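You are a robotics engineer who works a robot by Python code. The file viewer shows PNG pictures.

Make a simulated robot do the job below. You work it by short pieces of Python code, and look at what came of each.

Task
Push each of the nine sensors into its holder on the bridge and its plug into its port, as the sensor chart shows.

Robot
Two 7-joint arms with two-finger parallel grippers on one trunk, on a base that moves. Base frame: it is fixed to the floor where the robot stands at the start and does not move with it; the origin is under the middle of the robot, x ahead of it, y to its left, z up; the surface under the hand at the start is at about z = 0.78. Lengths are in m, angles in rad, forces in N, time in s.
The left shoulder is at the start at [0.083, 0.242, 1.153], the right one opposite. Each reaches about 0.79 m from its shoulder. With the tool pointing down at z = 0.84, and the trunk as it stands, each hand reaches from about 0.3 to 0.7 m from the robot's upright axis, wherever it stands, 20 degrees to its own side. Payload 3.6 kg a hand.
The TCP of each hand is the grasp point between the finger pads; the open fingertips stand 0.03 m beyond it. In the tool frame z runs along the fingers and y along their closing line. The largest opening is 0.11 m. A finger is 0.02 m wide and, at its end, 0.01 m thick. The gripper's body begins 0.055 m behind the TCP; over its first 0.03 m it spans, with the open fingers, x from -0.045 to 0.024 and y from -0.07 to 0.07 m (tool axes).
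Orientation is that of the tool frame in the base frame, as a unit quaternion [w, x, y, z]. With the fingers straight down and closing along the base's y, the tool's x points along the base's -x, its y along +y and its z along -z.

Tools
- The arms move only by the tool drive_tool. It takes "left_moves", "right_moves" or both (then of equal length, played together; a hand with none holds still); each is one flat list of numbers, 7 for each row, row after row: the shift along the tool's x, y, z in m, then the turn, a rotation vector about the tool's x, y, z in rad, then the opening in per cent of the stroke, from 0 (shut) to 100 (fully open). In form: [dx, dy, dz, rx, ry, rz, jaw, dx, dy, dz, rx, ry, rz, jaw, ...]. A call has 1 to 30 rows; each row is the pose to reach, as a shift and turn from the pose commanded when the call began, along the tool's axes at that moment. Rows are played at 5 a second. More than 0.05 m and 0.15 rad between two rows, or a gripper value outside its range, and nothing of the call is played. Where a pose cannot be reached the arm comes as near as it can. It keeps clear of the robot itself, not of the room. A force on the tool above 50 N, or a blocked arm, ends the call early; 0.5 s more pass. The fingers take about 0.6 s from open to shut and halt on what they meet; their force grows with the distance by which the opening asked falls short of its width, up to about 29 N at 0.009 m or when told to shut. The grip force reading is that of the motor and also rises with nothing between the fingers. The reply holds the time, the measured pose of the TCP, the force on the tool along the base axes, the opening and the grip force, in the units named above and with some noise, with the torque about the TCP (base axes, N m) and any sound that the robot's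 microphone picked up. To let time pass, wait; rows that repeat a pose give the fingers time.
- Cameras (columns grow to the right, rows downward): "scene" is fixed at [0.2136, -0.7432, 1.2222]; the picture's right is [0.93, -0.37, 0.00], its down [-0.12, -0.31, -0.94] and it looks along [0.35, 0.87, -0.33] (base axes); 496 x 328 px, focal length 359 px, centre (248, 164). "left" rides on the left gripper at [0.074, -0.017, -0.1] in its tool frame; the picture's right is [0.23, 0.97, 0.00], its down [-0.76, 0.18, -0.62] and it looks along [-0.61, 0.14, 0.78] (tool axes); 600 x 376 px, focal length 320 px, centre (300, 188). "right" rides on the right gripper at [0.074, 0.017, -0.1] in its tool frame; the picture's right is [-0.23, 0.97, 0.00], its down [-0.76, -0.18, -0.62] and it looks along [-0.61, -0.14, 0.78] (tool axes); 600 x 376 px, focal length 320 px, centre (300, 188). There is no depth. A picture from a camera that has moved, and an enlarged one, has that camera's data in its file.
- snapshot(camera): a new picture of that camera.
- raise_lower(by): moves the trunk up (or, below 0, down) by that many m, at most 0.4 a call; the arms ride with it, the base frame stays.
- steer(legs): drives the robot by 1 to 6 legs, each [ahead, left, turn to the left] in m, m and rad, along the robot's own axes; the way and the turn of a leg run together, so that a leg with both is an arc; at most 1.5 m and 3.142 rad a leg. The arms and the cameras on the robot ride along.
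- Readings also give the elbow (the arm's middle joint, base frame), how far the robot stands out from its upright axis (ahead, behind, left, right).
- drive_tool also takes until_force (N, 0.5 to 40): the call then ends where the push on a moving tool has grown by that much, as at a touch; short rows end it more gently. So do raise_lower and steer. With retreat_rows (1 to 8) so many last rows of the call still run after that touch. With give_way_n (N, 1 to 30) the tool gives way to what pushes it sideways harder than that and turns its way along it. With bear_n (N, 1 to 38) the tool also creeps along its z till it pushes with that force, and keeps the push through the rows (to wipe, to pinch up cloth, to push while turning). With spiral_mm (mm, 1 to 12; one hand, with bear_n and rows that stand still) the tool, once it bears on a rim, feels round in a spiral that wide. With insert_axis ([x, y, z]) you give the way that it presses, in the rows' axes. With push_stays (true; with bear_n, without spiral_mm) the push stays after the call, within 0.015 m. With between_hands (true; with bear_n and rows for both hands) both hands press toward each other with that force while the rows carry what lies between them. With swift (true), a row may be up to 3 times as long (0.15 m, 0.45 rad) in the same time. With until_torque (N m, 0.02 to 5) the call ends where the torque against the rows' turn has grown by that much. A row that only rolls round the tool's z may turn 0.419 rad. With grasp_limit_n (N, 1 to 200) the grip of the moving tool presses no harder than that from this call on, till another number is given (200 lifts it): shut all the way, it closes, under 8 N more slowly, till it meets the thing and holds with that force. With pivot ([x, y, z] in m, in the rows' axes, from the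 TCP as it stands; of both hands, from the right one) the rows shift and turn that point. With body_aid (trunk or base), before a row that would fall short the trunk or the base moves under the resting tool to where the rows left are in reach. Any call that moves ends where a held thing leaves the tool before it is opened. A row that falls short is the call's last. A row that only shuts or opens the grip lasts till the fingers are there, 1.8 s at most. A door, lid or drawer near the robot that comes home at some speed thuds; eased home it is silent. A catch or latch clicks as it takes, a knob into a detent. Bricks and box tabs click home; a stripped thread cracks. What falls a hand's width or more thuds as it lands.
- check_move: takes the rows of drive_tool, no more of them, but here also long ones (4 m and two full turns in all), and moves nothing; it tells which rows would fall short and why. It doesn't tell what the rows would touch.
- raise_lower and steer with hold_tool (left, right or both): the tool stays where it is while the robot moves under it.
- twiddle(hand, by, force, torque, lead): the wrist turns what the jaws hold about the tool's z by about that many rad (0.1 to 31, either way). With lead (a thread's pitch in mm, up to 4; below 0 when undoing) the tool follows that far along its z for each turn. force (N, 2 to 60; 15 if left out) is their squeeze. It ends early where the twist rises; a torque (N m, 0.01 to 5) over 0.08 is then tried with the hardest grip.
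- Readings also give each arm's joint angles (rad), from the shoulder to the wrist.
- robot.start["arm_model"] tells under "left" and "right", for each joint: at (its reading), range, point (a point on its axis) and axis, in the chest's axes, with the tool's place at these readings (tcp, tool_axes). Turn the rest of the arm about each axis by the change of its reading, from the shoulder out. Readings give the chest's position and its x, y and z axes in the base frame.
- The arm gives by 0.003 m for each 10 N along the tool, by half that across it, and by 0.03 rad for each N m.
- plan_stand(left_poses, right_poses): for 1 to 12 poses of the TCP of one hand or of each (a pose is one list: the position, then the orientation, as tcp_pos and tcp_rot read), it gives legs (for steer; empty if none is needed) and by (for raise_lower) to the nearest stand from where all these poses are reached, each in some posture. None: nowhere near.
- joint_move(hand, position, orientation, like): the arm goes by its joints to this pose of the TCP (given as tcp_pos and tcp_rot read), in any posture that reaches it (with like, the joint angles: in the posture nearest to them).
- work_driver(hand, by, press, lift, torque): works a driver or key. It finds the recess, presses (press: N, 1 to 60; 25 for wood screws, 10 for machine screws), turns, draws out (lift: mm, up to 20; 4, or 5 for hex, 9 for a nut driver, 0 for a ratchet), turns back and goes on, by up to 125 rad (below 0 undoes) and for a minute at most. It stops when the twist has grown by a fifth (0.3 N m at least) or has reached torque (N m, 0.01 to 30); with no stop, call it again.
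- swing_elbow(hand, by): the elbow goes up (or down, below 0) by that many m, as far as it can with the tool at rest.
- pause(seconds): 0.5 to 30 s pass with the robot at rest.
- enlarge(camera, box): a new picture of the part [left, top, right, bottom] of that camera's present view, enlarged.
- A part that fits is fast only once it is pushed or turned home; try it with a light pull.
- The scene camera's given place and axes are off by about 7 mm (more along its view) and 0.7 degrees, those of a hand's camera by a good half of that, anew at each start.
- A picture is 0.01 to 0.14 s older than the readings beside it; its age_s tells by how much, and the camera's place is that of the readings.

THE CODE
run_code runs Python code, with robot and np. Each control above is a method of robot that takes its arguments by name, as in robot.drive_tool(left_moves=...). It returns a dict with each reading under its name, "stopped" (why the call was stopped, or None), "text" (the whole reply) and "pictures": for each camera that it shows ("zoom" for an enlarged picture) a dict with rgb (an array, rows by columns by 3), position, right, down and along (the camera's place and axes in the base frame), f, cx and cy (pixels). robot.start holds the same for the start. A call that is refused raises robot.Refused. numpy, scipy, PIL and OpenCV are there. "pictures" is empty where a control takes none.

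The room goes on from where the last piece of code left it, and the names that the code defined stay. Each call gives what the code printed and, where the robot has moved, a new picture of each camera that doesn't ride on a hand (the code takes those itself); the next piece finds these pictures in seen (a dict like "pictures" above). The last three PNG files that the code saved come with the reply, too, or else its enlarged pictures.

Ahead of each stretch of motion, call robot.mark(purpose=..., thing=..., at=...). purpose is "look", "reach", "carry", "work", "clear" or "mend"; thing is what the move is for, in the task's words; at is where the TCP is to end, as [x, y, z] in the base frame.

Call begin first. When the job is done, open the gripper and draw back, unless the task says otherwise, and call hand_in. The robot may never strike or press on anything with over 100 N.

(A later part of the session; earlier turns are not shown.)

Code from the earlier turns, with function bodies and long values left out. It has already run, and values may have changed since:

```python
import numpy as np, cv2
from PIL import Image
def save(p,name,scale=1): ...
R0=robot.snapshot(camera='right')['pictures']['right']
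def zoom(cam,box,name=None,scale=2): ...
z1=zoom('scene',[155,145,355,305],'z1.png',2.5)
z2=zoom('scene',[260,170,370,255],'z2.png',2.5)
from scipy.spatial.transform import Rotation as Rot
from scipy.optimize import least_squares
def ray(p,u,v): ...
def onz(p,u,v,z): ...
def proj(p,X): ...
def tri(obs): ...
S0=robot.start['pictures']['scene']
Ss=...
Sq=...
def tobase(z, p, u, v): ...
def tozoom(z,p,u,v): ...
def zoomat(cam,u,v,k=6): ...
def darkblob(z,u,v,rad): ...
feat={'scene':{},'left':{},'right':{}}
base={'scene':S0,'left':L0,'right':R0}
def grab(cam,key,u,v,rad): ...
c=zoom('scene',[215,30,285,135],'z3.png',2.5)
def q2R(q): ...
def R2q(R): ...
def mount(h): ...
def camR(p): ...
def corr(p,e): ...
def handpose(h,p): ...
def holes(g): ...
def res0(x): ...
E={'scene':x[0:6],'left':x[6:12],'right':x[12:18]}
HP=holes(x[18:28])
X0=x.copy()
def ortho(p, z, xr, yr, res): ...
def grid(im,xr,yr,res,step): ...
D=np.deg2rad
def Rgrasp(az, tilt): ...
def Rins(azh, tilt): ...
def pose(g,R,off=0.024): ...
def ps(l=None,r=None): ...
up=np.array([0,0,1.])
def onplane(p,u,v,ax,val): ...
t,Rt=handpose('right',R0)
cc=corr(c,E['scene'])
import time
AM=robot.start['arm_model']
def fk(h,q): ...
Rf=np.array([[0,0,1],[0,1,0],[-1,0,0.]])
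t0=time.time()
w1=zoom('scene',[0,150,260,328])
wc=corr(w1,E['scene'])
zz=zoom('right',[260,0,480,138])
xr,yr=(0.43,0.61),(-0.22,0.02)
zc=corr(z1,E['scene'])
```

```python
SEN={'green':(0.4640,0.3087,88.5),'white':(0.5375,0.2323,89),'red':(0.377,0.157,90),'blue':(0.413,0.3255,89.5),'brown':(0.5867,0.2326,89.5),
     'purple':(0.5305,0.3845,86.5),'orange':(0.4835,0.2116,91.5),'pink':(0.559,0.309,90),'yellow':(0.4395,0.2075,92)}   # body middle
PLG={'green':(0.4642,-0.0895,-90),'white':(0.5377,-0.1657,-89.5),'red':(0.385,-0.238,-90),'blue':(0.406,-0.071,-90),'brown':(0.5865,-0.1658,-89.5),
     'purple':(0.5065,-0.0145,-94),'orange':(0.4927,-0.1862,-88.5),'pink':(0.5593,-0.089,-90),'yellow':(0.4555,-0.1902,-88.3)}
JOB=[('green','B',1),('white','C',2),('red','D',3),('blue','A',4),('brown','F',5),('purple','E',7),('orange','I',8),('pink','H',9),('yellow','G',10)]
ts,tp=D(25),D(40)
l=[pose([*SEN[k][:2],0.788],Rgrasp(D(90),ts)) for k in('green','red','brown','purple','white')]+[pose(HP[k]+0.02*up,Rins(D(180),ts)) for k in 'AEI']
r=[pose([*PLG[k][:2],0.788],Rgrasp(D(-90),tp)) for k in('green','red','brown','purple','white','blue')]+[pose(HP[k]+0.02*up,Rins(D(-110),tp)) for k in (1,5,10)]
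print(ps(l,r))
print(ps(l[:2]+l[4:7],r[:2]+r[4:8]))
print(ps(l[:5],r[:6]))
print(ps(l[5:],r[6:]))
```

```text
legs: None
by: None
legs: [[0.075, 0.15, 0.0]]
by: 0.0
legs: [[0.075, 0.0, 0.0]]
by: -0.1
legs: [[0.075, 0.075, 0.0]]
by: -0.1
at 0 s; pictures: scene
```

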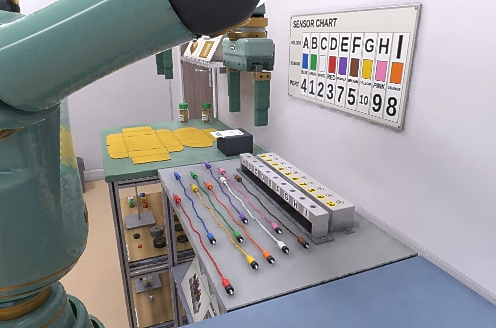

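```python
def ik(h,p,R,q0,chp,chR,it=60):
    m=AM[h]; lo,hi=np.array(m['range']).T; q=np.array(q0,float)
    pc=chR.T@(np.asarray(p)-chp); Rc=chR.T@R
    for i in range(it):
        T=np.eye(4); J=[]; P=[];A_=[]
        for j in range(7):
            ax=np.array(m['axis'][j]); ax=ax/np.linalg.norm(ax); pt=np.array(m['point'][j])
            P.append(T[:3,:3]@pt+T[:3,3]); A_.append(T[:3,:3]@ax)
            Rr=cv2.Rodrigues(ax*(q[j]-m['at'][j]))[0]; A=np.eye(4); A[:3,:3]=Rr; A[:3,3]=pt-Rr@pt; T=T@A
        t=T[:3,:3]@np.array(m['tcp'])+T[:3,3]; Rt=T[:3,:3]@np.array(m['tool_axes']).T
        e=np.r_[pc-t,0.3*cv2.Rodrigues(Rc@Rt.T)[0].ravel()]
        if np.linalg.norm(e)<5e-4: break
        J=np.array([np.r_[np.cross(a_,t-p_),0.3*a_] for a_,p_ in zip(A_,P)]).T
        free=np.ones(7)
        for _ in range(2):
            Jf=J*free; dq=Jf.T@np.linalg.solve(Jf@Jf.T+1e-4*np.eye(6),e)
            free=np.where(((q>=hi-0.051)&(dq>0))|((q<=lo+0.051)&(dq<0)),0,free)
        dq*=min(1,0.3/np.abs(dq).max()); q=np.clip(q+dq,lo+0.05,hi-0.05)
    return q,np.linalg.norm(e),[chp+chR@x for x in P]
def chest(dx,dy,by):
    th=np.arccos(np.cos(D(10.2))+by*0.25); return np.array([dx+0.064-0.55*by,dy,1.155+by]),Rot.from_euler('y',D(10.2)-1.2*by).as_matrix()
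from scipy.spatial.transform import Slerp
def follow(h,seq,chp,chR):
    q=np.array(AM[h]['at']); t,R,_=fk(h,q); p0=chp+chR@t; R0_=chR@R
    out=[]
    for nm,g,R1 in seq:
        p1=np.asarray(g)-R1[:,2]*0.024; sl=Slerp([0,1],Rot.from_matrix([R0_,R1])); worst=0
        for s_ in np.linspace(0,1,11)[1:]:
            q,e,P=ik(h,p0+(p1-p0)*s_,sl(s_).as_matrix(),q,chp,chR); worst=max(worst,e)
        p0,R0_=p1,R1
        print(h,nm,'err %.3f %.3f'%(e,worst),q.round(2),'elbow',P[3].round(2),'wrist',P[5].round(2))
for dx,dy,by in((0.065,0.13,-0.05),):
    chp,chR=chest(dx,dy,by)
    sl=[];sr=[]
    for k,H,Pn in JOB[:6]:
        sl+=[(k,[*SEN[k][:2],0.788],Rgrasp(D(90),ts)),(H,HP[H]+0.03*up,Rins(D(175),ts))]
        sr+=[(k,[*PLG[k][:2],0.788],Rgrasp(D(-90),tp)),(Pn,HP[Pn]+0.03*up,Rins(D(-110),tp))]
    follow('left',sl,chp,chR); follow('right',sr,chp,chR)
```

```text
left green err 0.000 0.000 [ 1.5   0.53 -1.66  2.11  2.23 -2.52  1.03] elbow [0.44 0.51 1.01] wrist [0.46 0.22 0.98]
left B err 0.000 0.000 [ 0.88  0.5  -1.09  2.17  0.35 -1.74  1.65] elbow [0.36 0.5  0.88] wrist [0.44 0.23 0.96]
left white err 0.000 0.000 [ 1.48  0.26 -1.55  1.68  2.23 -2.59  0.9 ] elbow [0.47 0.42 1.  ] wrist [0.54 0.14 0.98]
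left C err 0.000 0.000 [ 0.9   0.34 -1.13  2.08  0.32 -1.82  1.67] elbow [0.37 0.45 0.87] wrist [0.44 0.19 0.96]
left red err 0.000 0.000 [ 1.41  0.   -1.67  1.95  2.54 -2.75  1.63] elbow [0.46 0.34 0.98] wrist [0.38 0.07 0.98]
left D err 0.000 0.000 [ 0.92  0.19 -1.17  1.96  0.29 -1.86  1.69] elbow [0.38 0.4  0.87] wrist [0.44 0.14 0.96]
left blue err 0.000 0.000 [ 1.36  0.6  -1.59  2.3   2.42 -2.8   1.38] elbow [0.42 0.52 0.98] wrist [0.41 0.24 0.98]
left A err 0.000 0.000 [ 0.43  0.27 -0.52  2.24  0.23 -1.5   0.98] elbow [0.26 0.44 0.81] wrist [0.44 0.28 0.96]
left brown err 0.000 0.000 [ 1.37  0.19 -1.35  1.46  2.21 -2.81  0.84] elbow [0.46 0.4  0.97] wrist [0.59 0.14 0.98]
left F err 0.000 0.000 [ 0.92 -0.12 -1.18  1.67  0.15 -1.83  1.66] elbow [0.38 0.31 0.87] wrist [0.44 0.04 0.96]
left purple err 0.000 0.000 [ 1.25  0.7  -1.28  1.96  2.22 -2.81  0.81] elbow [0.4  0.55 0.97] wrist [0.53 0.29 0.98]
left E err 0.000 0.000 [ 0.82 -0.01 -1.08  1.83  0.12 -1.8   1.54] elbow [0.36 0.34 0.85] wrist [0.44 0.09 0.96]
right green err 0.077 0.083 [ 2.22 -0.06 -2.52  2.27 -1.98  1.41 -2.95] elbow [ 0.47 -0.08  1.2 ] wrist [0.39 0.05 0.96]
right 1 err 0.085 0.140 [ 1.9   0.17 -2.01  1.29 -1.79  0.31 -2.95] elbow [ 0.48 -0.12  1.15] wrist [0.65 0.08 1.02]
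right white err 0.151 0.233 [ 2.21  0.06 -2.52  2.19 -2.05  1.48 -2.95] elbow [ 0.47 -0.17  1.18] wrist [0.41 0.   0.95]
right 2 err 0.066 0.190 [ 2.13  0.09 -2.43  1.42 -1.3  -0.05 -2.95] elbow [ 0.48 -0.15  1.15] wrist [0.64 0.05 1.01]
right red err 0.108 0.143 [ 1.99  0.26 -2.52  2.46 -2.34  1.82 -2.95] elbow [ 0.48 -0.18  1.13] wrist [ 0.34 -0.01  0.94]
right 3 err 0.113 0.133 [ 2.19  0.25 -2.46  1.47 -1.39 -0.05 -2.95] elbow [ 0.47 -0.2   1.16] wrist [ 0.64 -0.01  1.03]
right blue err 0.036 0.106 [ 2.23 -0.16 -2.52  2.29 -1.83  1.32 -2.95] elbow [ 0.46 -0.05  1.21] wrist [0.37 0.06 0.95]
right 4 err 0.116 0.143 [ 1.99  0.52 -2.11  1.55 -1.8   0.24 -2.95] elbow [ 0.46 -0.22  1.18] wrist [ 0.64 -0.05  1.02]
right brown err 0.182 0.333 [ 2.18  0.11 -2.52  2.11 -2.13  1.47 -2.95] elbow [ 0.47 -0.18  1.17] wrist [ 0.43 -0.    0.95]
right 5 err 0.000 0.218 [ 2.14  0.32 -2.5   1.41 -2.64 -0.44 -1.6 ] elbow [ 0.47 -0.19  1.18] wrist [ 0.66 -0.06  1.  ]
right purple err 0.225 0.328 [ 2.3  -0.35 -2.52  1.07 -2.81 -2.03 -0.1 ] elbow [0.45 0.01 1.18] wrist [0.64 0.2  1.07]
right 7 err 0.274 0.645 [ 1.75 -0.35 -2.52  0.08 -2.32 -1.22 -0.75] elbow [0.46 0.01 1.06] wrist [0.73 0.11 1.05]
at 0 s; pictures: none, as the robot has not moved
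```

```python
def rot(ax,t): return cv2.Rodrigues(np.asarray(ax,float)*t)[0]
def wrap(a): return (a+np.pi)%(2*np.pi)-np.pi
def sp1(w,u,v):
    u=u-w*(w@u); v=v-w*(w@v); return np.arctan2(w@np.cross(u,v),u@v)
def sp2(w1,w2,u,v):
    c_=w1@w2; al=(c_*(w2@u)-w1@v)/(c_*c_-1); be=(c_*(w1@v)-w2@u)/(c_*c_-1)
    cr=np.cross(w1,w2); g=(u@u-al*al-be*be-2*al*be*c_)/(cr@cr)
    if g<0: return []
    out=[]
    for sg in(1,-1):
        z=al*w1+be*w2+sg*np.sqrt(g)*cr; out.append((sp1(w1,z,v),sp1(w2,u,z)))
    return out
def three(w1,w2,w3,R):
    out=[]
    for t1,t2 in sp2(w1,w2,w3,R@w3):
        R3=(rot(w1,t1)@rot(w2,t2)).T@R; u=np.cross(w3,w2); out.append((t1,t2,sp1(w3,u,R3@u)))
    return out
def allik(h,p,R,chp,chR,phis=np.arange(-180,180,10)):
    m=AM[h]; lo,hi=np.array(m['range']).T; at=np.array(m['at']); W=[np.array(a_)/np.linalg.norm(a_) for a_ in m['axis']]; P=[np.array(a_) for a_ in m['point']]
    Rd=chR.T@R@np.array(m['tool_axes']); pc=chR.T@(np.asarray(p)-chp)
    Sh_=P[1]; wr=pc-Rd@(np.array(m['tcp'])-P[5]); dist=np.linalg.norm(wr-Sh_)
    q4s=np.linspace(lo[3],hi[3],120); ds=np.array([np.linalg.norm(P[3]+rot(W[3],x-at[3])@(P[5]-P[3])-Sh_) for x in q4s])
    i0=np.argmax(ds)
    if dist>ds[i0] or dist<ds[-1]: return []
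    q4=np.interp(-dist,-ds[i0:],q4s[i0:]); R4=rot(W[3],q4-at[3]); v0=P[3]+R4@(P[5]-P[3])-Sh_; v0/=np.linalg.norm(v0); v1=(wr-Sh_)/dist
    e0=P[3]-Sh_; e0=e0-v0*(v0@e0); e0/=np.linalg.norm(e0)
    dn=chR.T@np.array([0,0,-1.]); dn=dn-v1*(v1@dn); dn/=np.linalg.norm(dn); side=np.cross(v1,dn)*(1 if h=='left' else -1)
    out=[]
    for ph in phis:
        e1=dn*np.cos(D(ph))+side*np.sin(D(ph))
        Rs=np.stack([v1,e1,np.cross(v1,e1)],1)@np.stack([v0,e0,np.cross(v0,e0)],1).T
        for s1 in three(W[0],W[1],W[2],Rs):
            for s2 in three(W[4],W[5],W[6],(Rs@R4).T@Rd):
                q=np.r_[s1,q4-at[3],s2]+at; q=wrap(q); 
                mg=np.minimum(q-lo,hi-q).min()
                if mg>0: out.append((ph,q,mg,chp+chR@(Sh_+Rs@(P[3]-Sh_))))
    return out
chp,chR=chest(0.065,0.13,-0.05)
def show(h,nm,g,R,phis=np.arange(0,181,20)):
    print(h,nm)
    for ph,q,mg,el in allik(h,np.asarray(g)-R[:,2]*0.024,R,chp,chR,phis): print('   ',ph,q.round(2),'m %.2f'%mg,el.round(2))
show('right','green',[*PLG['green'][:2],0.788],Rgrasp(D(-90),tp))
show('right','white',[*PLG['white'][:2],0.788],Rgrasp(D(-90),tp))
show('right','port1',HP[1]+0.02*up,Rins(D(-110),tp))
show('right','port4',HP[4]+0.02*up,Rins(D(-110),tp))
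show('left','green',[*SEN['green'][:2],0.788],Rgrasp(D(90),ts))
show('left','B',HP['B']+0.02*up,Rins(D(175),ts))
```

```text
right green
    100 [ 1.69  0.45 -1.97  2.05  2.31 -2.49  1.09] m 0.37 [ 0.47 -0.22  1.06]
    100 [ 1.69  0.45 -1.97  2.05 -2.79  2.49  2.27] m 0.08 [ 0.47 -0.22  1.06]
    120 [ 1.96  0.3  -2.26  2.05  2.16 -1.98  0.81] m 0.30 [ 0.48 -0.18  1.13]
    120 [ 1.96  0.3  -2.26  2.05 -2.29  1.98  2.64] m 0.30 [ 0.48 -0.18  1.13]
    140 [ 2.16  0.09 -2.5   2.05  2.14 -1.57  0.61] m 0.07 [ 0.48 -0.12  1.19]
    140 [ 2.16  0.09 -2.5   2.05 -1.93  1.57  2.83] m 0.07 [ 0.48 -0.12  1.19]
right white
    100 [ 1.67  0.65 -1.89  1.88  2.08 -2.44  0.66] m 0.42 [ 0.44 -0.28  1.06]
    120 [ 1.96  0.52 -2.27  1.88  2.01 -1.98  0.47] m 0.30 [ 0.46 -0.25  1.12]
    120 [ 1.96  0.52 -2.27  1.88 -2.44  1.98  2.3 ] m 0.30 [ 0.46 -0.25  1.12]
right port1
    0 [ 1.04 -0.32 -0.29  1.1   1.06 -1.55 -0.3 ] m 0.09 [ 0.41 -0.01  0.92]
    20 [ 1.11 -0.16 -0.58  1.1   1.24 -1.4  -0.21] m 0.24 [ 0.43 -0.05  0.92]
    20 [ 1.11 -0.16 -0.58  1.1  -2.69  1.4   2.14] m 0.17 [ 0.43 -0.05  0.92]
    40 [ 1.23 -0.03 -0.87  1.1   1.42 -1.2  -0.16] m 0.38 [ 0.45 -0.08  0.95]
    40 [ 1.23 -0.03 -0.87  1.1  -2.39  1.2   2.32] m 0.38 [ 0.45 -0.08  0.95]
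    60 [ 1.38  0.07 -1.18  1.1   1.59 -0.99 -0.14] m 0.47 [ 0.46 -0.11  0.98]
    60 [ 1.38  0.07 -1.18  1.1  -2.07  0.99  2.47] m 0.47 [ 0.46 -0.11  0.98]
    80 [ 1.55  0.11 -1.49  1.1   1.8  -0.77 -0.18] m 0.51 [ 0.48 -0.12  1.02]
    80 [ 1.55  0.11 -1.49  1.1  -1.74  0.77  2.57] m 0.43 [ 0.48 -0.12  1.02]
    100 [ 1.73  0.09 -1.81  1.1   2.1  -0.55 -0.31] m 0.49 [ 0.49 -0.11  1.07]
    100 [ 1.73  0.09 -1.81  1.1  -1.32  0.55  2.55] m 0.45 [ 0.49 -0.11  1.07]
    120 [ 1.89  0.02 -2.12  1.1   2.63 -0.38 -0.66] m 0.23 [ 0.49 -0.09  1.11]
    120 [ 1.89  0.02 -2.12  1.1  -0.7   0.38  2.29] m 0.43 [ 0.49 -0.09  1.11]
    140 [ 2.02 -0.09 -2.42  1.1  -2.77 -0.34 -1.29] m 0.09 [ 0.48 -0.06  1.14]
    140 [ 2.02 -0.09 -2.42  1.1   0.2   0.34  1.68] m 0.14 [ 0.48 -0.06  1.14]
right port4
    0 [ 0.94 -0.13 -0.15  1.36  1.3  -1.85 -0.27] m 0.28 [ 0.4  -0.07  0.88]
    20 [ 1.    0.08 -0.43  1.36  1.45 -1.63 -0.21] m 0.48 [ 0.41 -0.12  0.89]
    20 [ 1.    0.08 -0.43  1.36 -2.66  1.63  1.95] m 0.20 [ 0.41 -0.12  0.89]
    40 [ 1.11  0.25 -0.72  1.36  1.58 -1.37 -0.2 ] m 0.65 [ 0.42 -0.17  0.92]
    40 [ 1.11  0.25 -0.72  1.36 -2.34  1.37  2.16] m 0.53 [ 0.42 -0.17  0.92]
    60 [ 1.29  0.39 -1.06  1.36  1.73 -1.1  -0.22] m 0.79 [ 0.44 -0.21  0.96]
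    60 [ 1.29  0.39 -1.06  1.36 -2.01  1.1   2.32] m 0.68 [ 0.44 -0.21  0.96]
    80 [ 1.5   0.45 -1.43  1.36  1.91 -0.83 -0.3 ] m 0.86 [ 0.46 -0.22  1.02]
    80 [ 1.5   0.45 -1.43  1.36 -1.67  0.83  2.41] m 0.60 [ 0.46 -0.22  1.02]
    100 [ 1.74  0.45 -1.81  1.36  2.2  -0.58 -0.49] m 0.66 [ 0.47 -0.22  1.07]
    100 [ 1.74  0.45 -1.81  1.36 -1.23  0.58  2.36] m 0.64 [ 0.47 -0.22  1.07]
    120 [ 1.95  0.36 -2.17  1.36  2.79 -0.39 -0.94] m 0.07 [ 0.48 -0.2   1.13]
    120 [ 1.95  0.36 -2.17  1.36 -0.55  0.39  2.  ] m 0.40 [ 0.48 -0.2   1.13]
    140 [ 2.11  0.21 -2.49  1.36 -2.57 -0.39 -1.63] m 0.07 [ 0.48 -0.16  1.17]
    140 [ 2.11  0.21 -2.49  1.36  0.37  0.39  1.31] m 0.07 [ 0.48 -0.16  1.17]
left green
    80 [ 1.42  0.54 -1.58  2.11  2.31 -2.67  1.13] m 0.19 [0.44 0.51 0.99]
    100 [ 1.75  0.48 -1.93  2.11  2.09 -2.11  0.82] m 0.41 [0.46 0.49 1.07]
    100 [ 1.75  0.48 -1.93  2.11 -2.5   2.11  2.52] m 0.37 [0.46 0.49 1.07]
    120 [ 2.03  0.34 -2.23  2.11  2.02 -1.67  0.64] m 0.33 [0.47 0.45 1.15]
    120 [ 2.03  0.34 -2.23  2.11 -2.13  1.67  2.77] m 0.23 [0.47 0.45 1.15]
    140 [ 2.24  0.13 -2.48  2.11  2.03 -1.27  0.48] m 0.09 [0.47 0.4  1.21]
    140 [ 2.24  0.13 -2.48  2.11 -1.82  1.27  2.91] m 0.09 [0.47 0.4  1.21]
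left B
    0 [ 0.32 -0.04 -0.47  2.15  0.02 -1.39  0.71] m 0.36 [0.23 0.34 0.79]
    20 [ 0.48  0.21 -0.67  2.15  0.11 -1.53  1.08] m 0.36 [0.27 0.42 0.81]
    20 [ 0.48  0.21 -0.67  2.15  2.36  1.53 -2.95] m 0.05 [0.27 0.42 0.81]
    40 [ 0.71  0.41 -0.92  2.15  0.23 -1.65  1.44] m 0.36 [0.32 0.48 0.85]
    40 [ 0.71  0.41 -0.92  2.15  2.38  1.65 -2.69] m 0.31 [0.32 0.48 0.85]
    60 [ 1.    0.55 -1.25  2.15  0.37 -1.74  1.8 ] m 0.36 [0.38 0.51 0.9 ]
    60 [ 1.    0.55 -1.25  2.15  2.44  1.74 -2.42] m 0.36 [0.38 0.51 0.9 ]
    80 [ 1.35  0.59 -1.62  2.15  0.5  -1.79  2.13] m 0.36 [0.42 0.52 0.98]
    80 [ 1.35  0.59 -1.62  2.15  2.53  1.79 -2.12] m 0.33 [0.42 0.52 0.98]
    100 [ 1.69  0.52 -1.99  2.15  0.62 -1.78  2.45] m 0.36 [0.46 0.5  1.06]
    100 [ 1.69  0.52 -1.99  2.15  2.65  1.78 -1.8 ] m 0.21 [0.46 0.5  1.06]
    120 [ 1.97  0.36 -2.3   2.15  0.71 -1.73  2.74] m 0.26 [0.47 0.46 1.13]
    120 [ 1.97  0.36 -2.3   2.15  2.79  1.73 -1.46] m 0.08 [0.47 0.46 1.13]
at 0 s; pictures: none, as the robot has not moved
```

```python
robot.mark(purpose='reach',thing='green sensor and its plug',at=[0.464,0.30,0.81])
r=robot.steer(legs=[[0.065,0.13,0.0]]); print(r['text']); print(r['pictures'].keys())
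P1={h:robot.snapshot(camera=h)['pictures'][h] for h in('left','right')}
for h in P1: print(h,handpose(h,P1[h])[0]); save(P1[h],h+'.png',2)
r1=r
```

```text
time_s: 1.5
left_tcp_pos: [0.4493, 0.3912, 1.1385]
left_tcp_rot: [0.0, -0.001, 1.0, 0.0]
left_ft_force: [-0.6, -1.0, -0.8]
left_ft_torque: [0.04, -0.02, 0.0]
left_width: 0.1103
left_finger_force: 0.1
left_joint angles: [2.314, 1.049, -1.623, 2.096, 2.859, -2.262, 1.913]
left_elbow: [0.2996, 0.6262, 1.2488]
right_tcp_pos: [0.5121, -0.0447, 1.109]
right_tcp_rot: [0.001, -0.001, 1.0, 0.001]
right_ft_force: [-0.1, 0.5, -0.1]
right_ft_torque: [0.02, -0.01, 0.05]
right_width: 0.11
right_finger_force: 0.1
right_joint angles: [2.211, 0.724, -1.676, 1.892, -1.859, 2.035, -2.656]
right_elbow: [0.3702, -0.2965, 1.2643]
trunk travel left (down, up): [-0.269, 0.494]
robot x, y, heading: [0.0648, 0.1311, 0.001]
stands out: [0.503, 0.325, 0.561, 0.492]
chest position: [0.1269, 0.1284, 1.1578]
chest axes: [[0.9844, 0.0018, -0.176], [-0.0016, 1.0, 0.0009], [0.176, -0.0006, 0.9844]]
dict_keys([])
left [0.4489 0.3916 1.1395]
right [ 0.5126 -0.0456  1.1076]
at 2 s; pictures: scene, left.png, right.png
```

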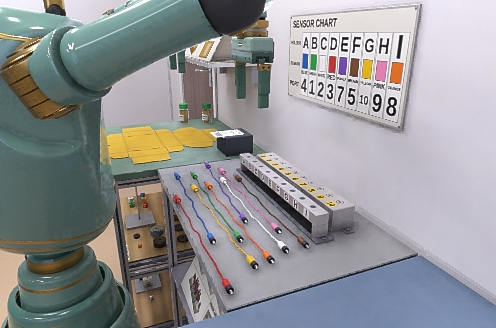

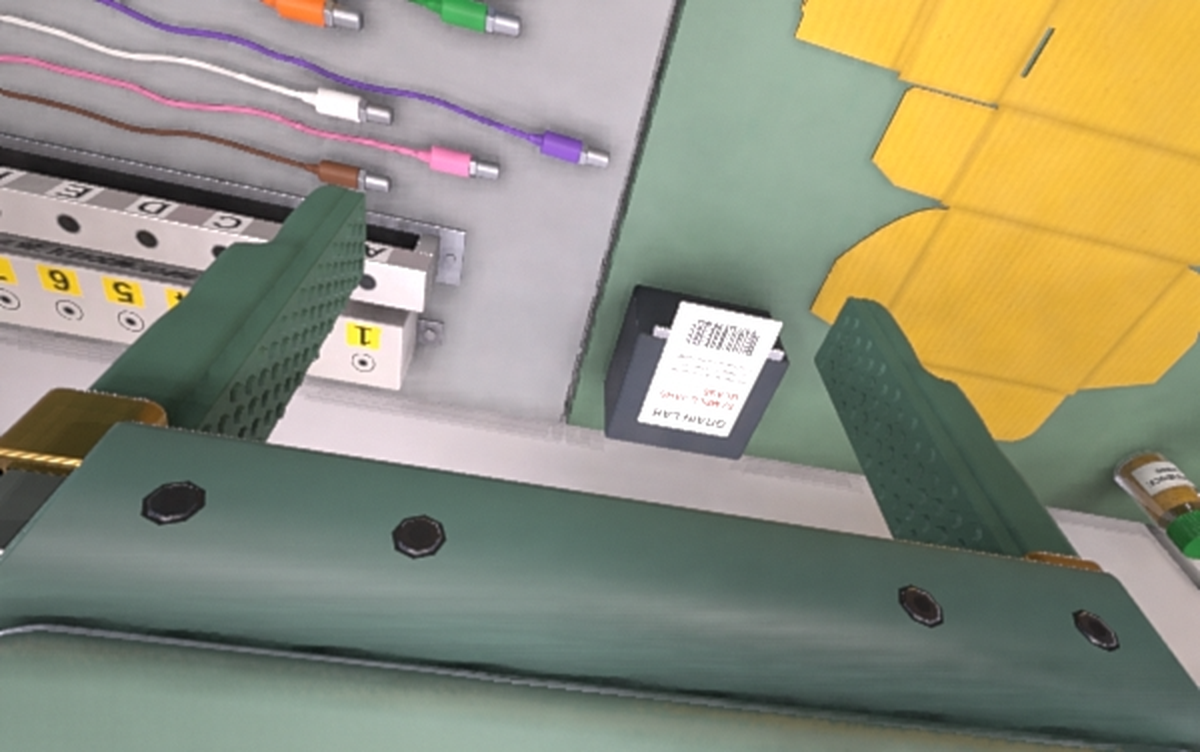

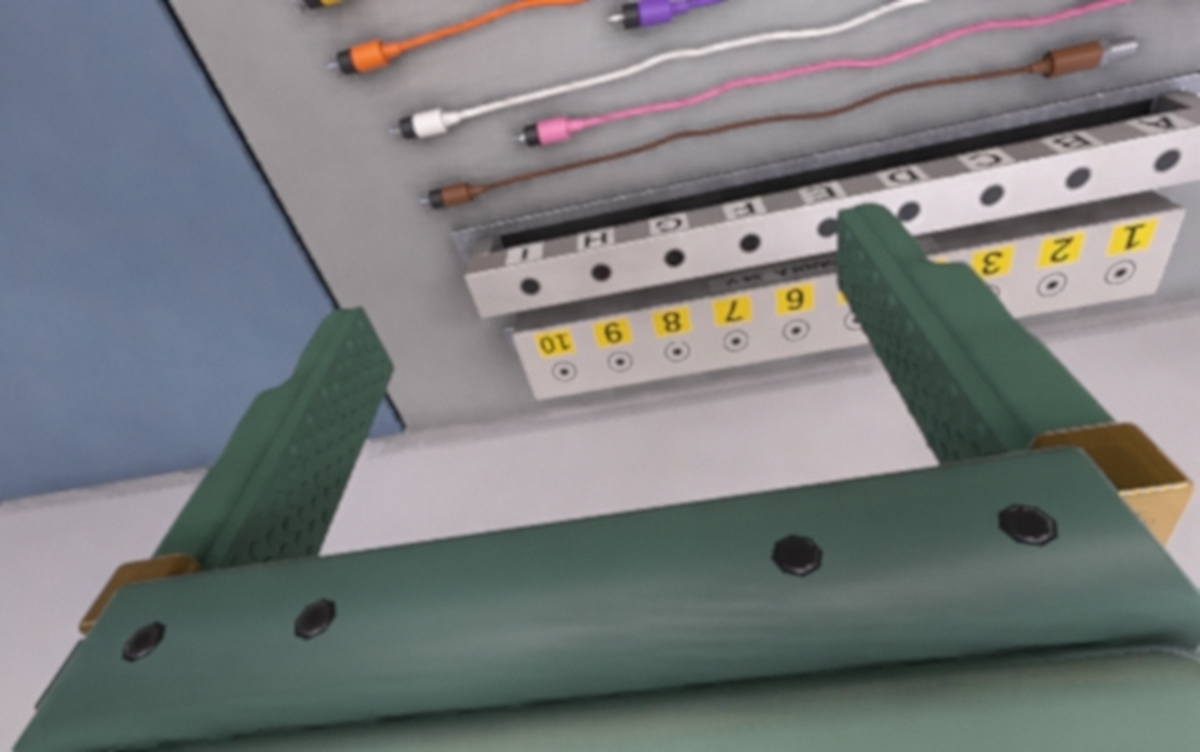

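```python
VIEWS=[dict(cam=cm,p={k:v for k,v in base[cm].items() if k!='rgb'},f=dict(feat[cm])) for cm in('scene','left','right')]
def circ(X,rad,n=24):
    a_=np.linspace(0,2*np.pi,n,endpoint=False); return X+rad*np.stack([np.cos(a_),np.sin(a_),0*a_],1)
def harvest(cam,p=None,keys=None,add=True,tolmm=4,verbose=False):
    if p is None: p=robot.snapshot(camera=cam)['pictures'][cam]
    q=corr(p,E[cam]); H,W=p['rgb'].shape[:2]; F={}
    for k,X in HP.items():
        if keys is not None and k not in keys: continue
        dist=(X-q['position'])@q['along']
        if dist<0.05: continue
        rad=0.0062 if isinstance(k,str) else 0.0030
        cu=proj(q,circ(X,rad)); uv=proj(q,X)
        if cu[:,0].min()<4 or cu[:,0].max()>W-4 or cu[:,1].min()<4 or cu[:,1].max()>H-4: continue
        evp=np.sqrt(np.linalg.eigvalsh(np.cov(cu.T,bias=True)/2))*4
        if evp[0]<1.5: continue
        kk=min(6,110/evp[1]); z=zoomat(cam,*uv,k=max(kk,1.2)); sc=z['f']/p['f']; uz,vz=tozoom(z,p,*uv)
        try: a_,b_,ev=darkblob(z,uz,vz,evp[1]*sc*(0.85 if isinstance(k,str) else 0.95)+3)
        except Exception as e: continue
        ev=ev/sc; o=tobase(z,p,a_,b_); err=np.linalg.norm(o-uv)*dist/p['f']*1000
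        rt=ev/evp; ok=abs(rt[0]-rt[1])<0.13 and 0.8<rt[1]<1.25 and err<tolmm
        if verbose: print(k,o.round(2),(o-uv).round(2),rt.round(2),ok)
        if ok: F[k]=o-(cu.mean(0)-uv)
    if add and F: VIEWS.append(dict(cam=cam,p={k:v for k,v in p.items() if k!='rgb'},f=F))
    return F
EXTRA=[]
def bundle(sp=0.0004,sr=0.0007,verbose=True):
    global E,HP,X0
    nv=len(VIEWS)
    def res(x):
        r=list(res0(x[:31])[sum(2*len(feat[c_]) for c_ in feat):])
        Ee={'scene':x[0:6],'left':x[6:12],'right':x[12:18]}; P=holes(x[18:28])
        for i,v in enumerate(VIEWS):
            dv=x[31+6*i:37+6*i]; q=corr(v['p'],Ee[v['cam']]+dv)
            ks=list(v['f']); r+=list(((proj(q,np.array([P[k] for k in ks]))-np.array([v['f'][k] for k in ks]))/0.12).ravel())
            r+=list(dv/([1e-5]*6 if v['cam']=='scene' else [sp]*3+[sr]*3))
        for fn in EXTRA: r+=list(fn(x,Ee,P))
        return np.array(r)
    s=least_squares(res,np.r_[X0[:31],np.zeros(6*nv)],x_scale=0.001,loss='soft_l1',f_scale=2); x=s.x; X0=x[:31].copy()
    E={'scene':x[0:6],'left':x[6:12],'right':x[12:18]}; HP=holes(x[18:28])
    if verbose:
        sd=np.sqrt(np.diag(np.linalg.inv(s.jac.T@s.jac)))
        print('cost',s.cost,len(s.fun)); print(x[:18].reshape(3,6)); print(x[18:31],'\n',sd[18:31]); print((x[31:].reshape(-1,6)*1000).round(2))
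for h in P1: print(harvest(h,P1[h],verbose=True).keys())
bundle()
r=robot.raise_lower(by=-0.05); print(r['text'])
P2={h:robot.snapshot(camera=h)['pictures'][h] for h in('left','right')}
for h in P2: print(h,handpose(h,P2[h])[0],harvest(h,P2[h]).keys())
bundle()
```

```text
A [180.78 139.32] [-3.42 -1.34] [1.61 1.66] False
B [145.56 132.82] [-3.3  -0.94] [0.43 2.22] False
C [114.04 129.42] [1.65 2.77] [2.21 1.94] False
D [ 73.4  119.56] [-1.33  0.27] [1.06 1.06] True
E [ 34.33 111.94] [-1.5   0.25] [1.06 1.06] True
1 [181.46 181.42] [-0.88  0.43] [1.08 1.12] True
2 [152.69 177.02] [-1.82  0.97] [0.84 1.77] False
3 [127.93 171.98] [1.94 0.99] [0.55 2.43] False
4 [ 94.24 167.7 ] [-2.48  1.9 ] [1.53 1.37] False
5 [ 65.38 160.87] [-1.34  0.39] [1.1  1.12] True
6 [ 34.46 155.39] [-1.47  0.37] [1.1  1.12] True
dict_keys(['D', 'E', 1, 5, 6])
A [583.64  80.34] [-0.24  0.57] [1.07 1.06] True
B [539.11  89.17] [-0.22  0.55] [1.08 1.07] True
C [496.03  97.69] [-0.23  0.52] [1.08 1.08] True
D [451.64 108.36] [-2.96  2.92] [1.28 1.77] False
E [418.11 113.89] [3.84 0.45] [1.98 1.66] False
F [375.09 121.61] [-0.13  0.42] [1.07 1.07] True
G [337.29 129.05] [-0.1   0.35] [1.06 1.07] True
H [300.66 136.3 ] [-0.06  0.31] [1.06 1.07] True
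I [265.19 143.29] [0.03 0.24] [1.06 1.07] True
1 [560.32 136.49] [-0.13  0.49] [1.08 1.1 ] True
2 [526.18 142.58] [-0.14  0.48] [1.09 1.09] True
3 [490.5  147.38] [-2.55 -0.65] [2.2  2.35] False
4 [462.77 152.22] [ 2.14 -1.6 ] [1.11 2.23] False
5 [430.39 158.77] [ 1.36 -0.69] [2.44 2.54] False
6 [398.07 165.36] [-0.13  0.4 ] [1.09 1.11] True
7 [368.01 170.69] [-0.13  0.36] [1.09 1.11] True
8 [338.69 175.88] [-0.11  0.31] [1.09 1.1 ] True
9 [310.1  180.99] [-0.06  0.31] [1.09 1.1 ] True
10 [282.16 185.94] [-0.04  0.26] [1.09 1.1 ] True
dict_keys(['A', 'B', 'C', 'F', 'G', 'H', 'I', 1, 2, 6, 7, 8, 9, 10])
cost 11.867729050610638 191
[[ 0.0022  0.0066 -0.0043 -0.0079  0.0098  0.0022]
 [-0.0033  0.      0.0008  0.0015  0.0053  0.0017]
 [-0.0003 -0.0026 -0.0033 -0.0021  0.0075 -0.0049]]
[ 0.6377  0.0734  0.8414 -0.0002  0.0481  0.715   0.0735  0.8378 -0.0006  0.0421  0.0096  0.0298  0.0554] 
 [0.0011 0.0004 0.0015 0.0014 0.0001 0.0012 0.0005 0.0016 0.0015 0.0001 0.0002 0.0009 0.0003]
[[-0.    0.    0.   -0.   -0.   -0.  ]
 [-0.29  0.19 -0.11 -0.19 -0.69 -0.08]
 [-0.01  0.11 -0.11 -0.19  0.07  0.22]
 [ 0.15 -0.14  0.39  0.18  0.75  0.1 ]
 [ 0.07 -0.09 -0.23  0.13  0.07 -0.33]]
time_s: 2.8
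left_tcp_pos: [0.4485, 0.391, 1.0888]
left_tcp_rot: [0.0, -0.001, 1.0, 0.0]
left_ft_force: [0.1, -0.3, 0.2]
left_ft_torque: [0.01, -0.06, 0.0]
left_width: 0.1103
left_finger_force: 0.0
left_joint angles: [2.541, 1.07, -1.792, 2.161, 2.854, -2.155, 1.847]
left_elbow: [0.2961, 0.6287, 1.2179]
right_tcp_pos: [0.5121, -0.0442, 1.0588]
right_tcp_rot: [-0.001, -0.002, 1.0, -0.001]
right_ft_force: [-0.3, -0.6, 0.6]
right_ft_torque: [0.01, -0.02, -0.02]
right_width: 0.11
right_finger_force: 0.1
right_joint angles: [2.283, 0.749, -1.676, 1.962, -1.833, 2.021, -2.604]
right_elbow: [0.386, -0.3041, 1.2148]
trunk travel left (down, up): [-0.219, 0.544]
robot x, y, heading: [0.0646, 0.1308, 0.001]
stands out: [0.504, 0.325, 0.569, 0.497]
chest position: [0.1459, 0.1289, 1.1077]
chest axes: [[0.9739, 0.0018, -0.2269], [-0.0018, 1.0, 0.0], [0.2269, 0.0004, 0.9739]]
left [0.4486 0.3936 1.0888] dict_keys(['D', 1, 5, 6])
right [ 0.5124 -0.0445  1.0586] dict_keys(['B', 'C', 'F', 'G', 'H', 'I', 1, 2, 6, 7, 8, 9, 10])
cost 15.417789212091435 237
[[ 0.0023  0.0065 -0.0056 -0.0086  0.0096  0.0033]
 [-0.0032  0.0001  0.0006  0.0021  0.0051  0.0016]
 [-0.0002 -0.0025 -0.0032 -0.0011  0.007  -0.0053]]
[ 0.6378  0.0735  0.8406 -0.0002  0.0481  0.7152  0.0736  0.8369 -0.0004  0.0421  0.0096  0.0299  0.0554] 
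 [0.0009 0.0003 0.0014 0.0013 0.0001 0.0011 0.0004 0.0015 0.0013 0.0001 0.0002 0.0009 0.0003]
[[-0.    0.    0.   -0.   -0.   -0.  ]
 [-0.06  0.08  0.03 -0.03 -0.23  0.08]
 [-0.12  0.1  -0.17 -0.17  0.    0.3 ]
 [ 0.39 -0.23  0.57  0.27  1.47  0.25]
 [ 0.11 -0.12 -0.19  0.15  0.09 -0.25]
 [-0.42  0.22 -0.34 -0.24 -0.83 -0.32]
 [ 0.06  0.04  0.07 -0.03  0.03 -0.15]]
at 3 s; pictures: scene, 176_zoom.png, 177_zoom.png, 178_zoom.png
```

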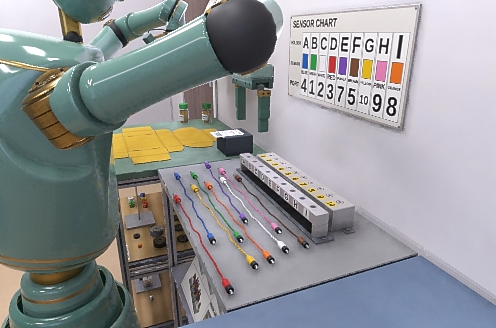

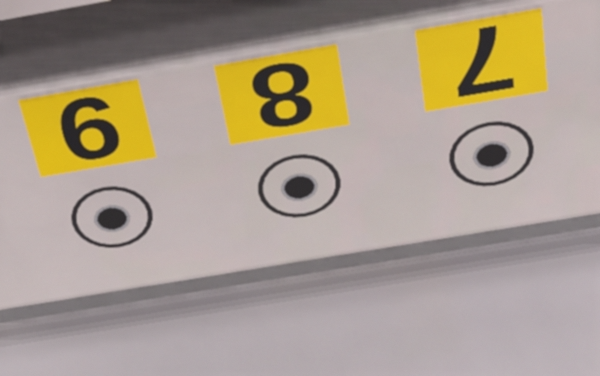

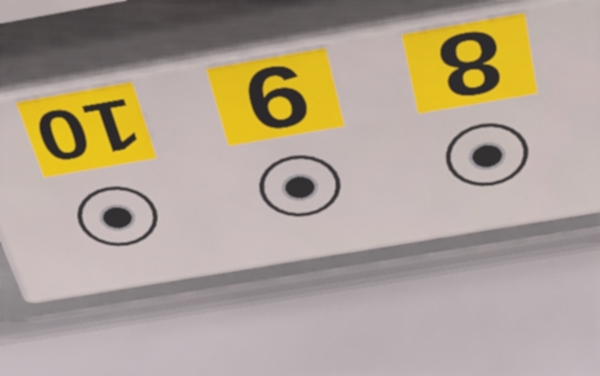

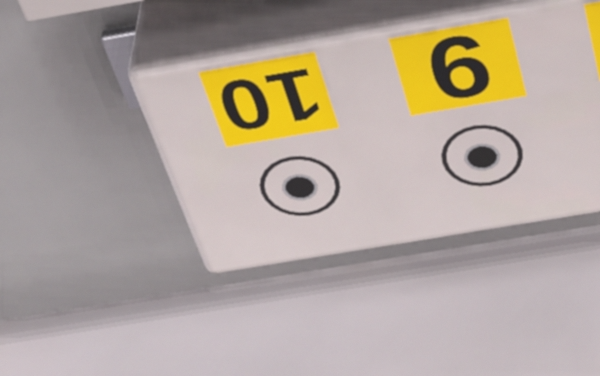

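```python
from scipy.interpolate import PchipInterpolator
from scipy.spatial.transform import RotationSpline
LAST={'r':r}; PIC={}; CUR={}; JAW={'left':100.,'right':100.}; CH=[]
def update(r):
    LAST['r']=r
    for h in('left','right'):
        p=r['pictures'].get(h)
        if p is None: p=robot.snapshot(camera=h)['pictures'][h]
        PIC[h]=p; t,Rt=handpose(h,p)
        t2=np.array(r[h+'_tcp_pos']); R2=q2R(r[h+'_tcp_rot'])
        CUR[h]=((t+t2)/2, Rot.from_matrix([Rt,R2]).mean().as_matrix())
def brief(r):
    print('t',r['time_s'],'stopped:',r['stopped'])
    for h in('left','right'):
        print(' ',h,'tcp',CUR[h][0],'F',r[h+'_ft_force'],'T',r[h+'_ft_torque'],'w',r[h+'_width'],r[h+'_finger_force'],'elbow',r[h+'_elbow'],'q',r[h+'_joint angles'])
    known=('time_s','left_','right_','trunk travel','robot x','stands out','chest')
    for ln in r['text'].split('\n'):
        if not ln.startswith(known): print('  >',ln)
update(r)
def dense(h,wps,N=400):
    # wps: list of (u,p,R,jaw), u in (0,1]
    p0,R0_=CUR[h]; us=[0]+[w[0] for w in wps]; P=[p0]+[np.asarray(w[1],float) for w in wps]; Rs=[R0_]+[w[2] for w in wps]; J=[JAW[h]]+[w[3] for w in wps]
    u=np.linspace(0,1,N); Pp=PchipInterpolator(us,np.array(P))(u); Jp=PchipInterpolator(us,J)(u)
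    ang=np.r_[0,np.cumsum([Rot.from_matrix(Rs[i].T@Rs[i+1]).magnitude()+1e-7 for i in range(len(Rs)-1)])]
    Rp=Slerp(ang,Rot.from_matrix(Rs))(np.clip(PchipInterpolator(us,ang)(u),0,ang[-1]))
    return Pp,Rp,Jp
def plan(left=None,right=None,v=0.04,w=0.135,n=None,ease=True,hold=0):
    W={k:x for k,x in(('left',left),('right',right)) if x}; Dn={h:dense(h,W[h]) for h in W}
    cost=np.full(399,1e-4)
    for h,(Pp,Rp,Jp) in Dn.items():
        cost=np.maximum(cost,np.maximum(np.linalg.norm(np.diff(Pp,axis=0),axis=1)/v,(Rp[:-1].inv()*Rp[1:]).magnitude()/w))
    cs=np.r_[0,np.cumsum(cost)]
    if n is None: n=int(np.ceil(cs[-1]+(1.4 if ease else 0)))
    n=max(n,1); st_=np.ones(n)
    if ease and n>=3: st_[0]=0.55; st_[-1]=0.3; st_[-2]=0.75
    tt=np.cumsum(st_)/st_.sum()*cs[-1]; idx=np.interp(tt,cs,np.arange(400)); out={}
    for h,(Pp,Rp,Jp) in Dn.items():
        p0,R0_=CUR[h]; Pi=np.stack([np.interp(idx,np.arange(400),Pp[:,k]) for k in range(3)],1); Ri=Slerp(np.arange(400),Rp)(np.clip(idx,0,399)); Ji=np.clip(np.interp(idx,np.arange(400),Jp),0,100)
        rows=np.c_[(Pi-p0)@R0_,(Rot.from_matrix(R0_).inv()*Ri).as_rotvec(),Ji]
        if hold: rows=np.r_[rows,np.repeat(rows[-1:],hold,0)]
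        out[h+'_moves']=[float(x) for x in rows.ravel()]
    return out
def chk(m): 
    t=robot.check_move(**m)['text']; print(len(list(m.values())[0])//7,'rows;',t); return t
def run(m,**kw):
    r=robot.drive_tool(**m,**kw)
    for k in m: JAW[k.split('_')[0]]=m[k][-1]
    update(r); brief(r); return r
TAB=0.780
GEO={'left':dict(t=ts,r=0.008,s=0.026,half=0.0185),'right':dict(t=tp,r=0.007,s=0.0215,half=0.014)}
def Ftool(h,c_=0.0008,t=None,s=None):
    g=GEO[h]; t=g['t'] if t is None else t; s=g['s'] if s is None else s
    n=np.array([np.cos(t),0,np.sin(t)]); dd=np.array([-np.sin(t),0,np.cos(t)])
    return np.array([-0.0098,0,0.0299])+n*s-dd*(g['r']-c_)
def graspPose(h,xy_az,c_=0.0008,t=None,dyaw=0):
    g=GEO[h]; t=g['t'] if t is None else t; az=D(xy_az[2]+dyaw); n=np.array([np.cos(az),np.sin(az),0])
    F=np.array([xy_az[0],xy_az[1],TAB+g['r']])+n*g['half']; R=Rgrasp(az,t)
    return F-R@Ftool(h,c_,t),R
def pct(w): return w/0.11*100
pR,RR=graspPose('right',PLG['green']); pL,RL=graspPose('left',SEN['green']); print(pR,pL)
robot.mark(purpose='reach',thing='green plug',at=[float(x) for x in pR])
r=robot.joint_move(hand='right',position=[float(x) for x in pR+[0,0,0.11]],orientation=[float(x) for x in R2q(RR)],like=[1.9,0.4,-2.1,2.0,2.2,-2.2,0.9])
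update(r); brief(r)
save(PIC['right'],'right.png',2)
```

```text
[ 0.4642 -0.0703  0.81  ] [0.4637 0.2974 0.812 ]
t 8.0 stopped: None
  left tcp [0.4493 0.393  1.0878] F [0.5, -0.4, -1.2] T [0.0, -0.03, 0.0] w 0.1103 0.2 elbow [0.2982, 0.6293, 1.2131] q [2.546, 1.066, -1.791, 2.155, 2.862, -2.162, 1.85]
  right tcp [ 0.4652 -0.0697  0.9189] F [-0.3, 0.2, -0.6] T [-0.02, -0.02, -0.03] w 0.11 0.0 elbow [0.4475, -0.2019, 1.2102] q [2.211, 0.363, -2.122, 2.129, 2.506, -2.169, 0.803]
at 8 s; pictures: scene, right.png
```

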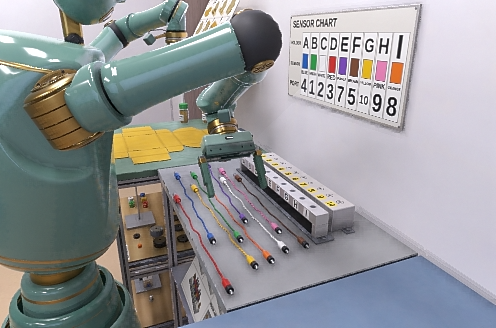

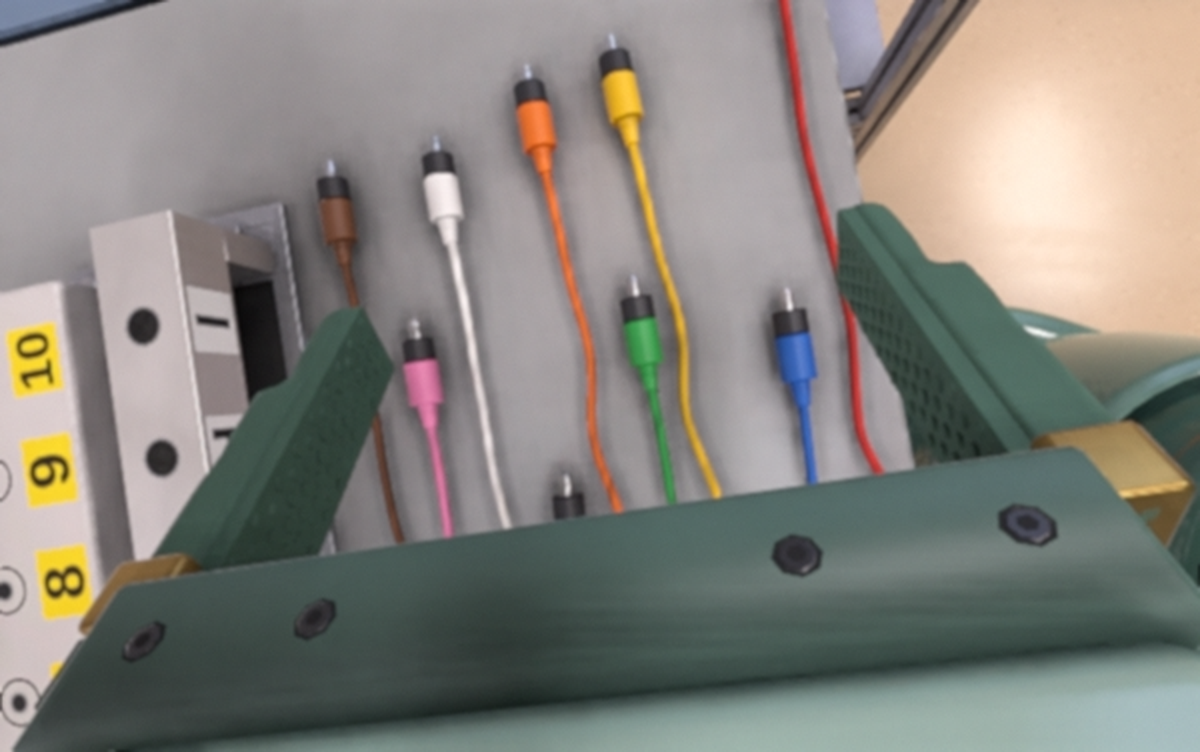

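```python
print(harvest('right',PIC['right'],verbose=True))
bundle(0.0008,0.001)
def topview(h,xr,yr,z,name=None,res=0.00015,step=0.01,g=True):
    p=PIC[h]; q=corr(p,E[h]); uv=proj(q,np.array([[x,y,z] for x in xr for y in yr]))
    box=[max(uv[:,0].min(),0),max(uv[:,1].min(),0),min(uv[:,0].max(),600),min(uv[:,1].max(),376)]
    zz=robot.enlarge(camera=h,box=[float(x) for x in box])['pictures']['zoom']
    o=ortho(corr(zz,E[h]),z,xr,yr,res)
    if name: Image.fromarray(grid(o,xr,yr,res,step) if g else o).save(name)
    return o
topview('right',(0.39,0.52),(-0.21,-0.01),0.783,'z1.png',res=0.00017)
m=plan(left=[(1,pL+[0,0,0.05],RL,pct(0.026))],right=[(1,pR+[0,0,0.05],RR,pct(0.02))]); chk(m)
m2=plan(left=[(0.8,pL+[0,0,0.05],RL,pct(0.026)),(1,pL,RL,pct(0.026))],right=[(0.8,pR+[0,0,0.05],RR,pct(0.02)),(1,pR,RR,pct(0.02))]); chk(m2)
```

```text
F [ 98.68 370.34] [-0.2   7.24] [0.26 2.07] False
G [ 89.4  304.79] [0.25 9.76] [0.86 2.05] False
H [ 80.92 229.15] [1.33 1.1 ] [1.05 1.06] True
I [ 71.59 163.24] [1.43 1.12] [1.05 1.06] True
7 [  9.65 351.57] [1.55 1.14] [1.09 1.12] True
{'H': array([ 80.9025, 229.1438]), 'I': array([ 71.5805, 163.2386]), 7: array([  9.6501, 351.5661])}
cost 12.096046643471704 249
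[[ 0.0024  0.0064 -0.0047 -0.0089  0.0091  0.0045]
 [-0.0032  0.0002  0.0008  0.0037  0.005   0.0019]
 [-0.0002 -0.0025 -0.0028  0.0005  0.0065 -0.0051]]
[ 0.6372  0.0736  0.8403 -0.0003  0.0481  0.7145  0.0736  0.8365 -0.0006  0.0421  0.0096  0.0302  0.0554] 
 [0.0008 0.0004 0.0013 0.0014 0.0001 0.0009 0.0005 0.0014 0.0015 0.0001 0.0002 0.0008 0.0003]
[[-0.    0.    0.   -0.   -0.   -0.  ]
 [-0.04  0.26  0.11  0.01 -0.24  0.16]
 [ 0.    0.09 -0.46 -0.15  0.22  0.12]
 [ 0.41 -0.28  1.05  0.22  1.    0.14]
 [ 0.25 -0.16 -0.42  0.19  0.1  -0.53]
 [-0.61  0.28 -0.44 -0.15 -0.51 -0.26]
 [ 0.11 -0.01 -0.17  0.12  0.2  -0.42]
 [-0.26 -0.3   0.03 -0.07 -0.3   0.64]]
14 rows; every row is in reach
16 rows; every row is in reach
at 8 s; pictures: scene, z1.png
```

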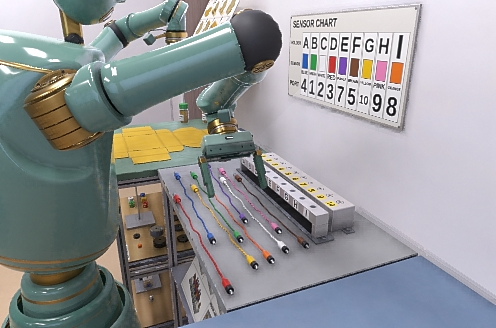

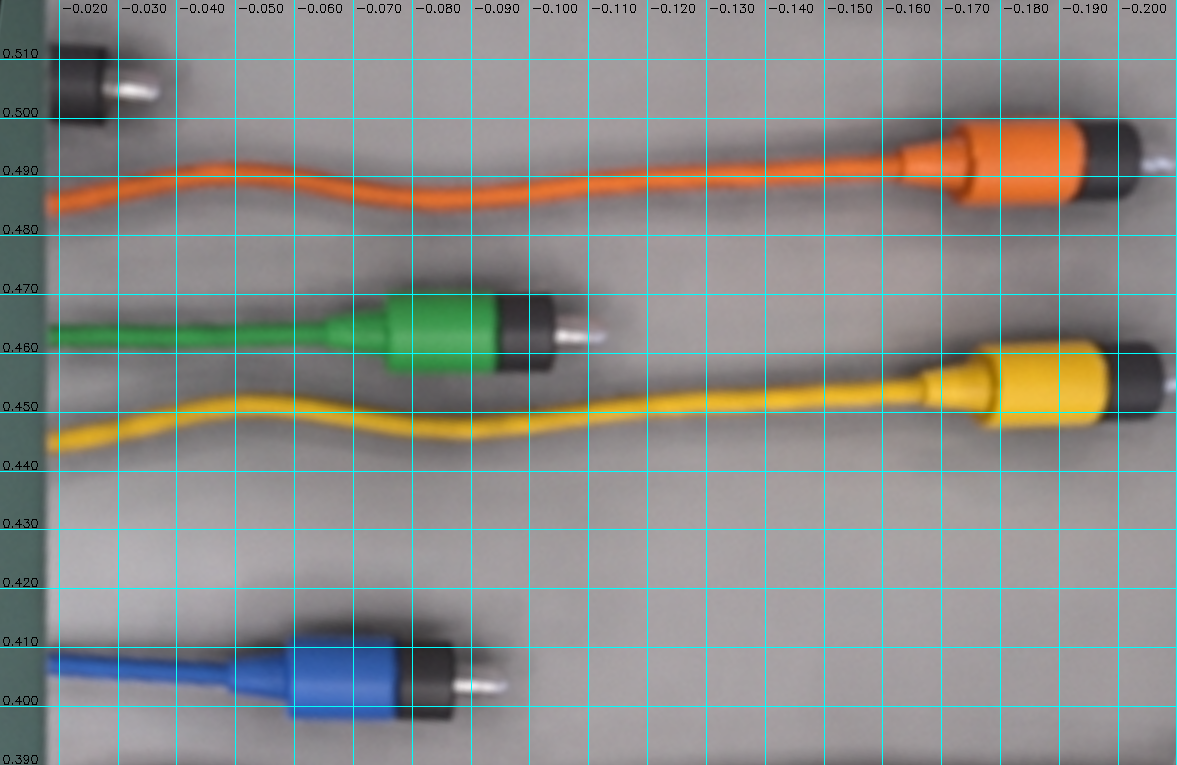

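```python
robot.mark(purpose='reach',thing='green sensor and its plug',at=[float(x) for x in pL])
m=plan(left=[(1,pL+[0,0,0.04],RL,pct(0.026))],right=[(1,pR+[0,0,0.04],RR,pct(0.02))])
r=run(m); print(r['pictures'].keys())
save(PIC['left'],'left.png',2); save(PIC['right'],'right.png',2)
```

```text
t 11.5 stopped: None
  left tcp [0.4646 0.296  0.8508] F [-0.3, -1.1, -0.2] T [0.01, -0.02, -0.01] w 0.026 0.1 elbow [0.4518, 0.4975, 1.0803] q [1.738, 0.511, -1.785, 2.122, 2.251, -2.307, 0.88]
  right tcp [ 0.4641 -0.0713  0.8516] F [-0.7, 0.8, 0.4] T [0.03, -0.01, 0.01] w 0.0197 0.0 elbow [0.464, -0.1933, 1.1489] q [2.007, 0.347, -2.162, 2.077, 2.302, -2.128, 0.841]
  > left joints allow a turn about the tool's z of: [4.189, -2.618]
  > right joints allow a turn about the tool's z of: [2.443, -4.363]
dict_keys([])
at 11 s; pictures: scene, left.png, right.png
```

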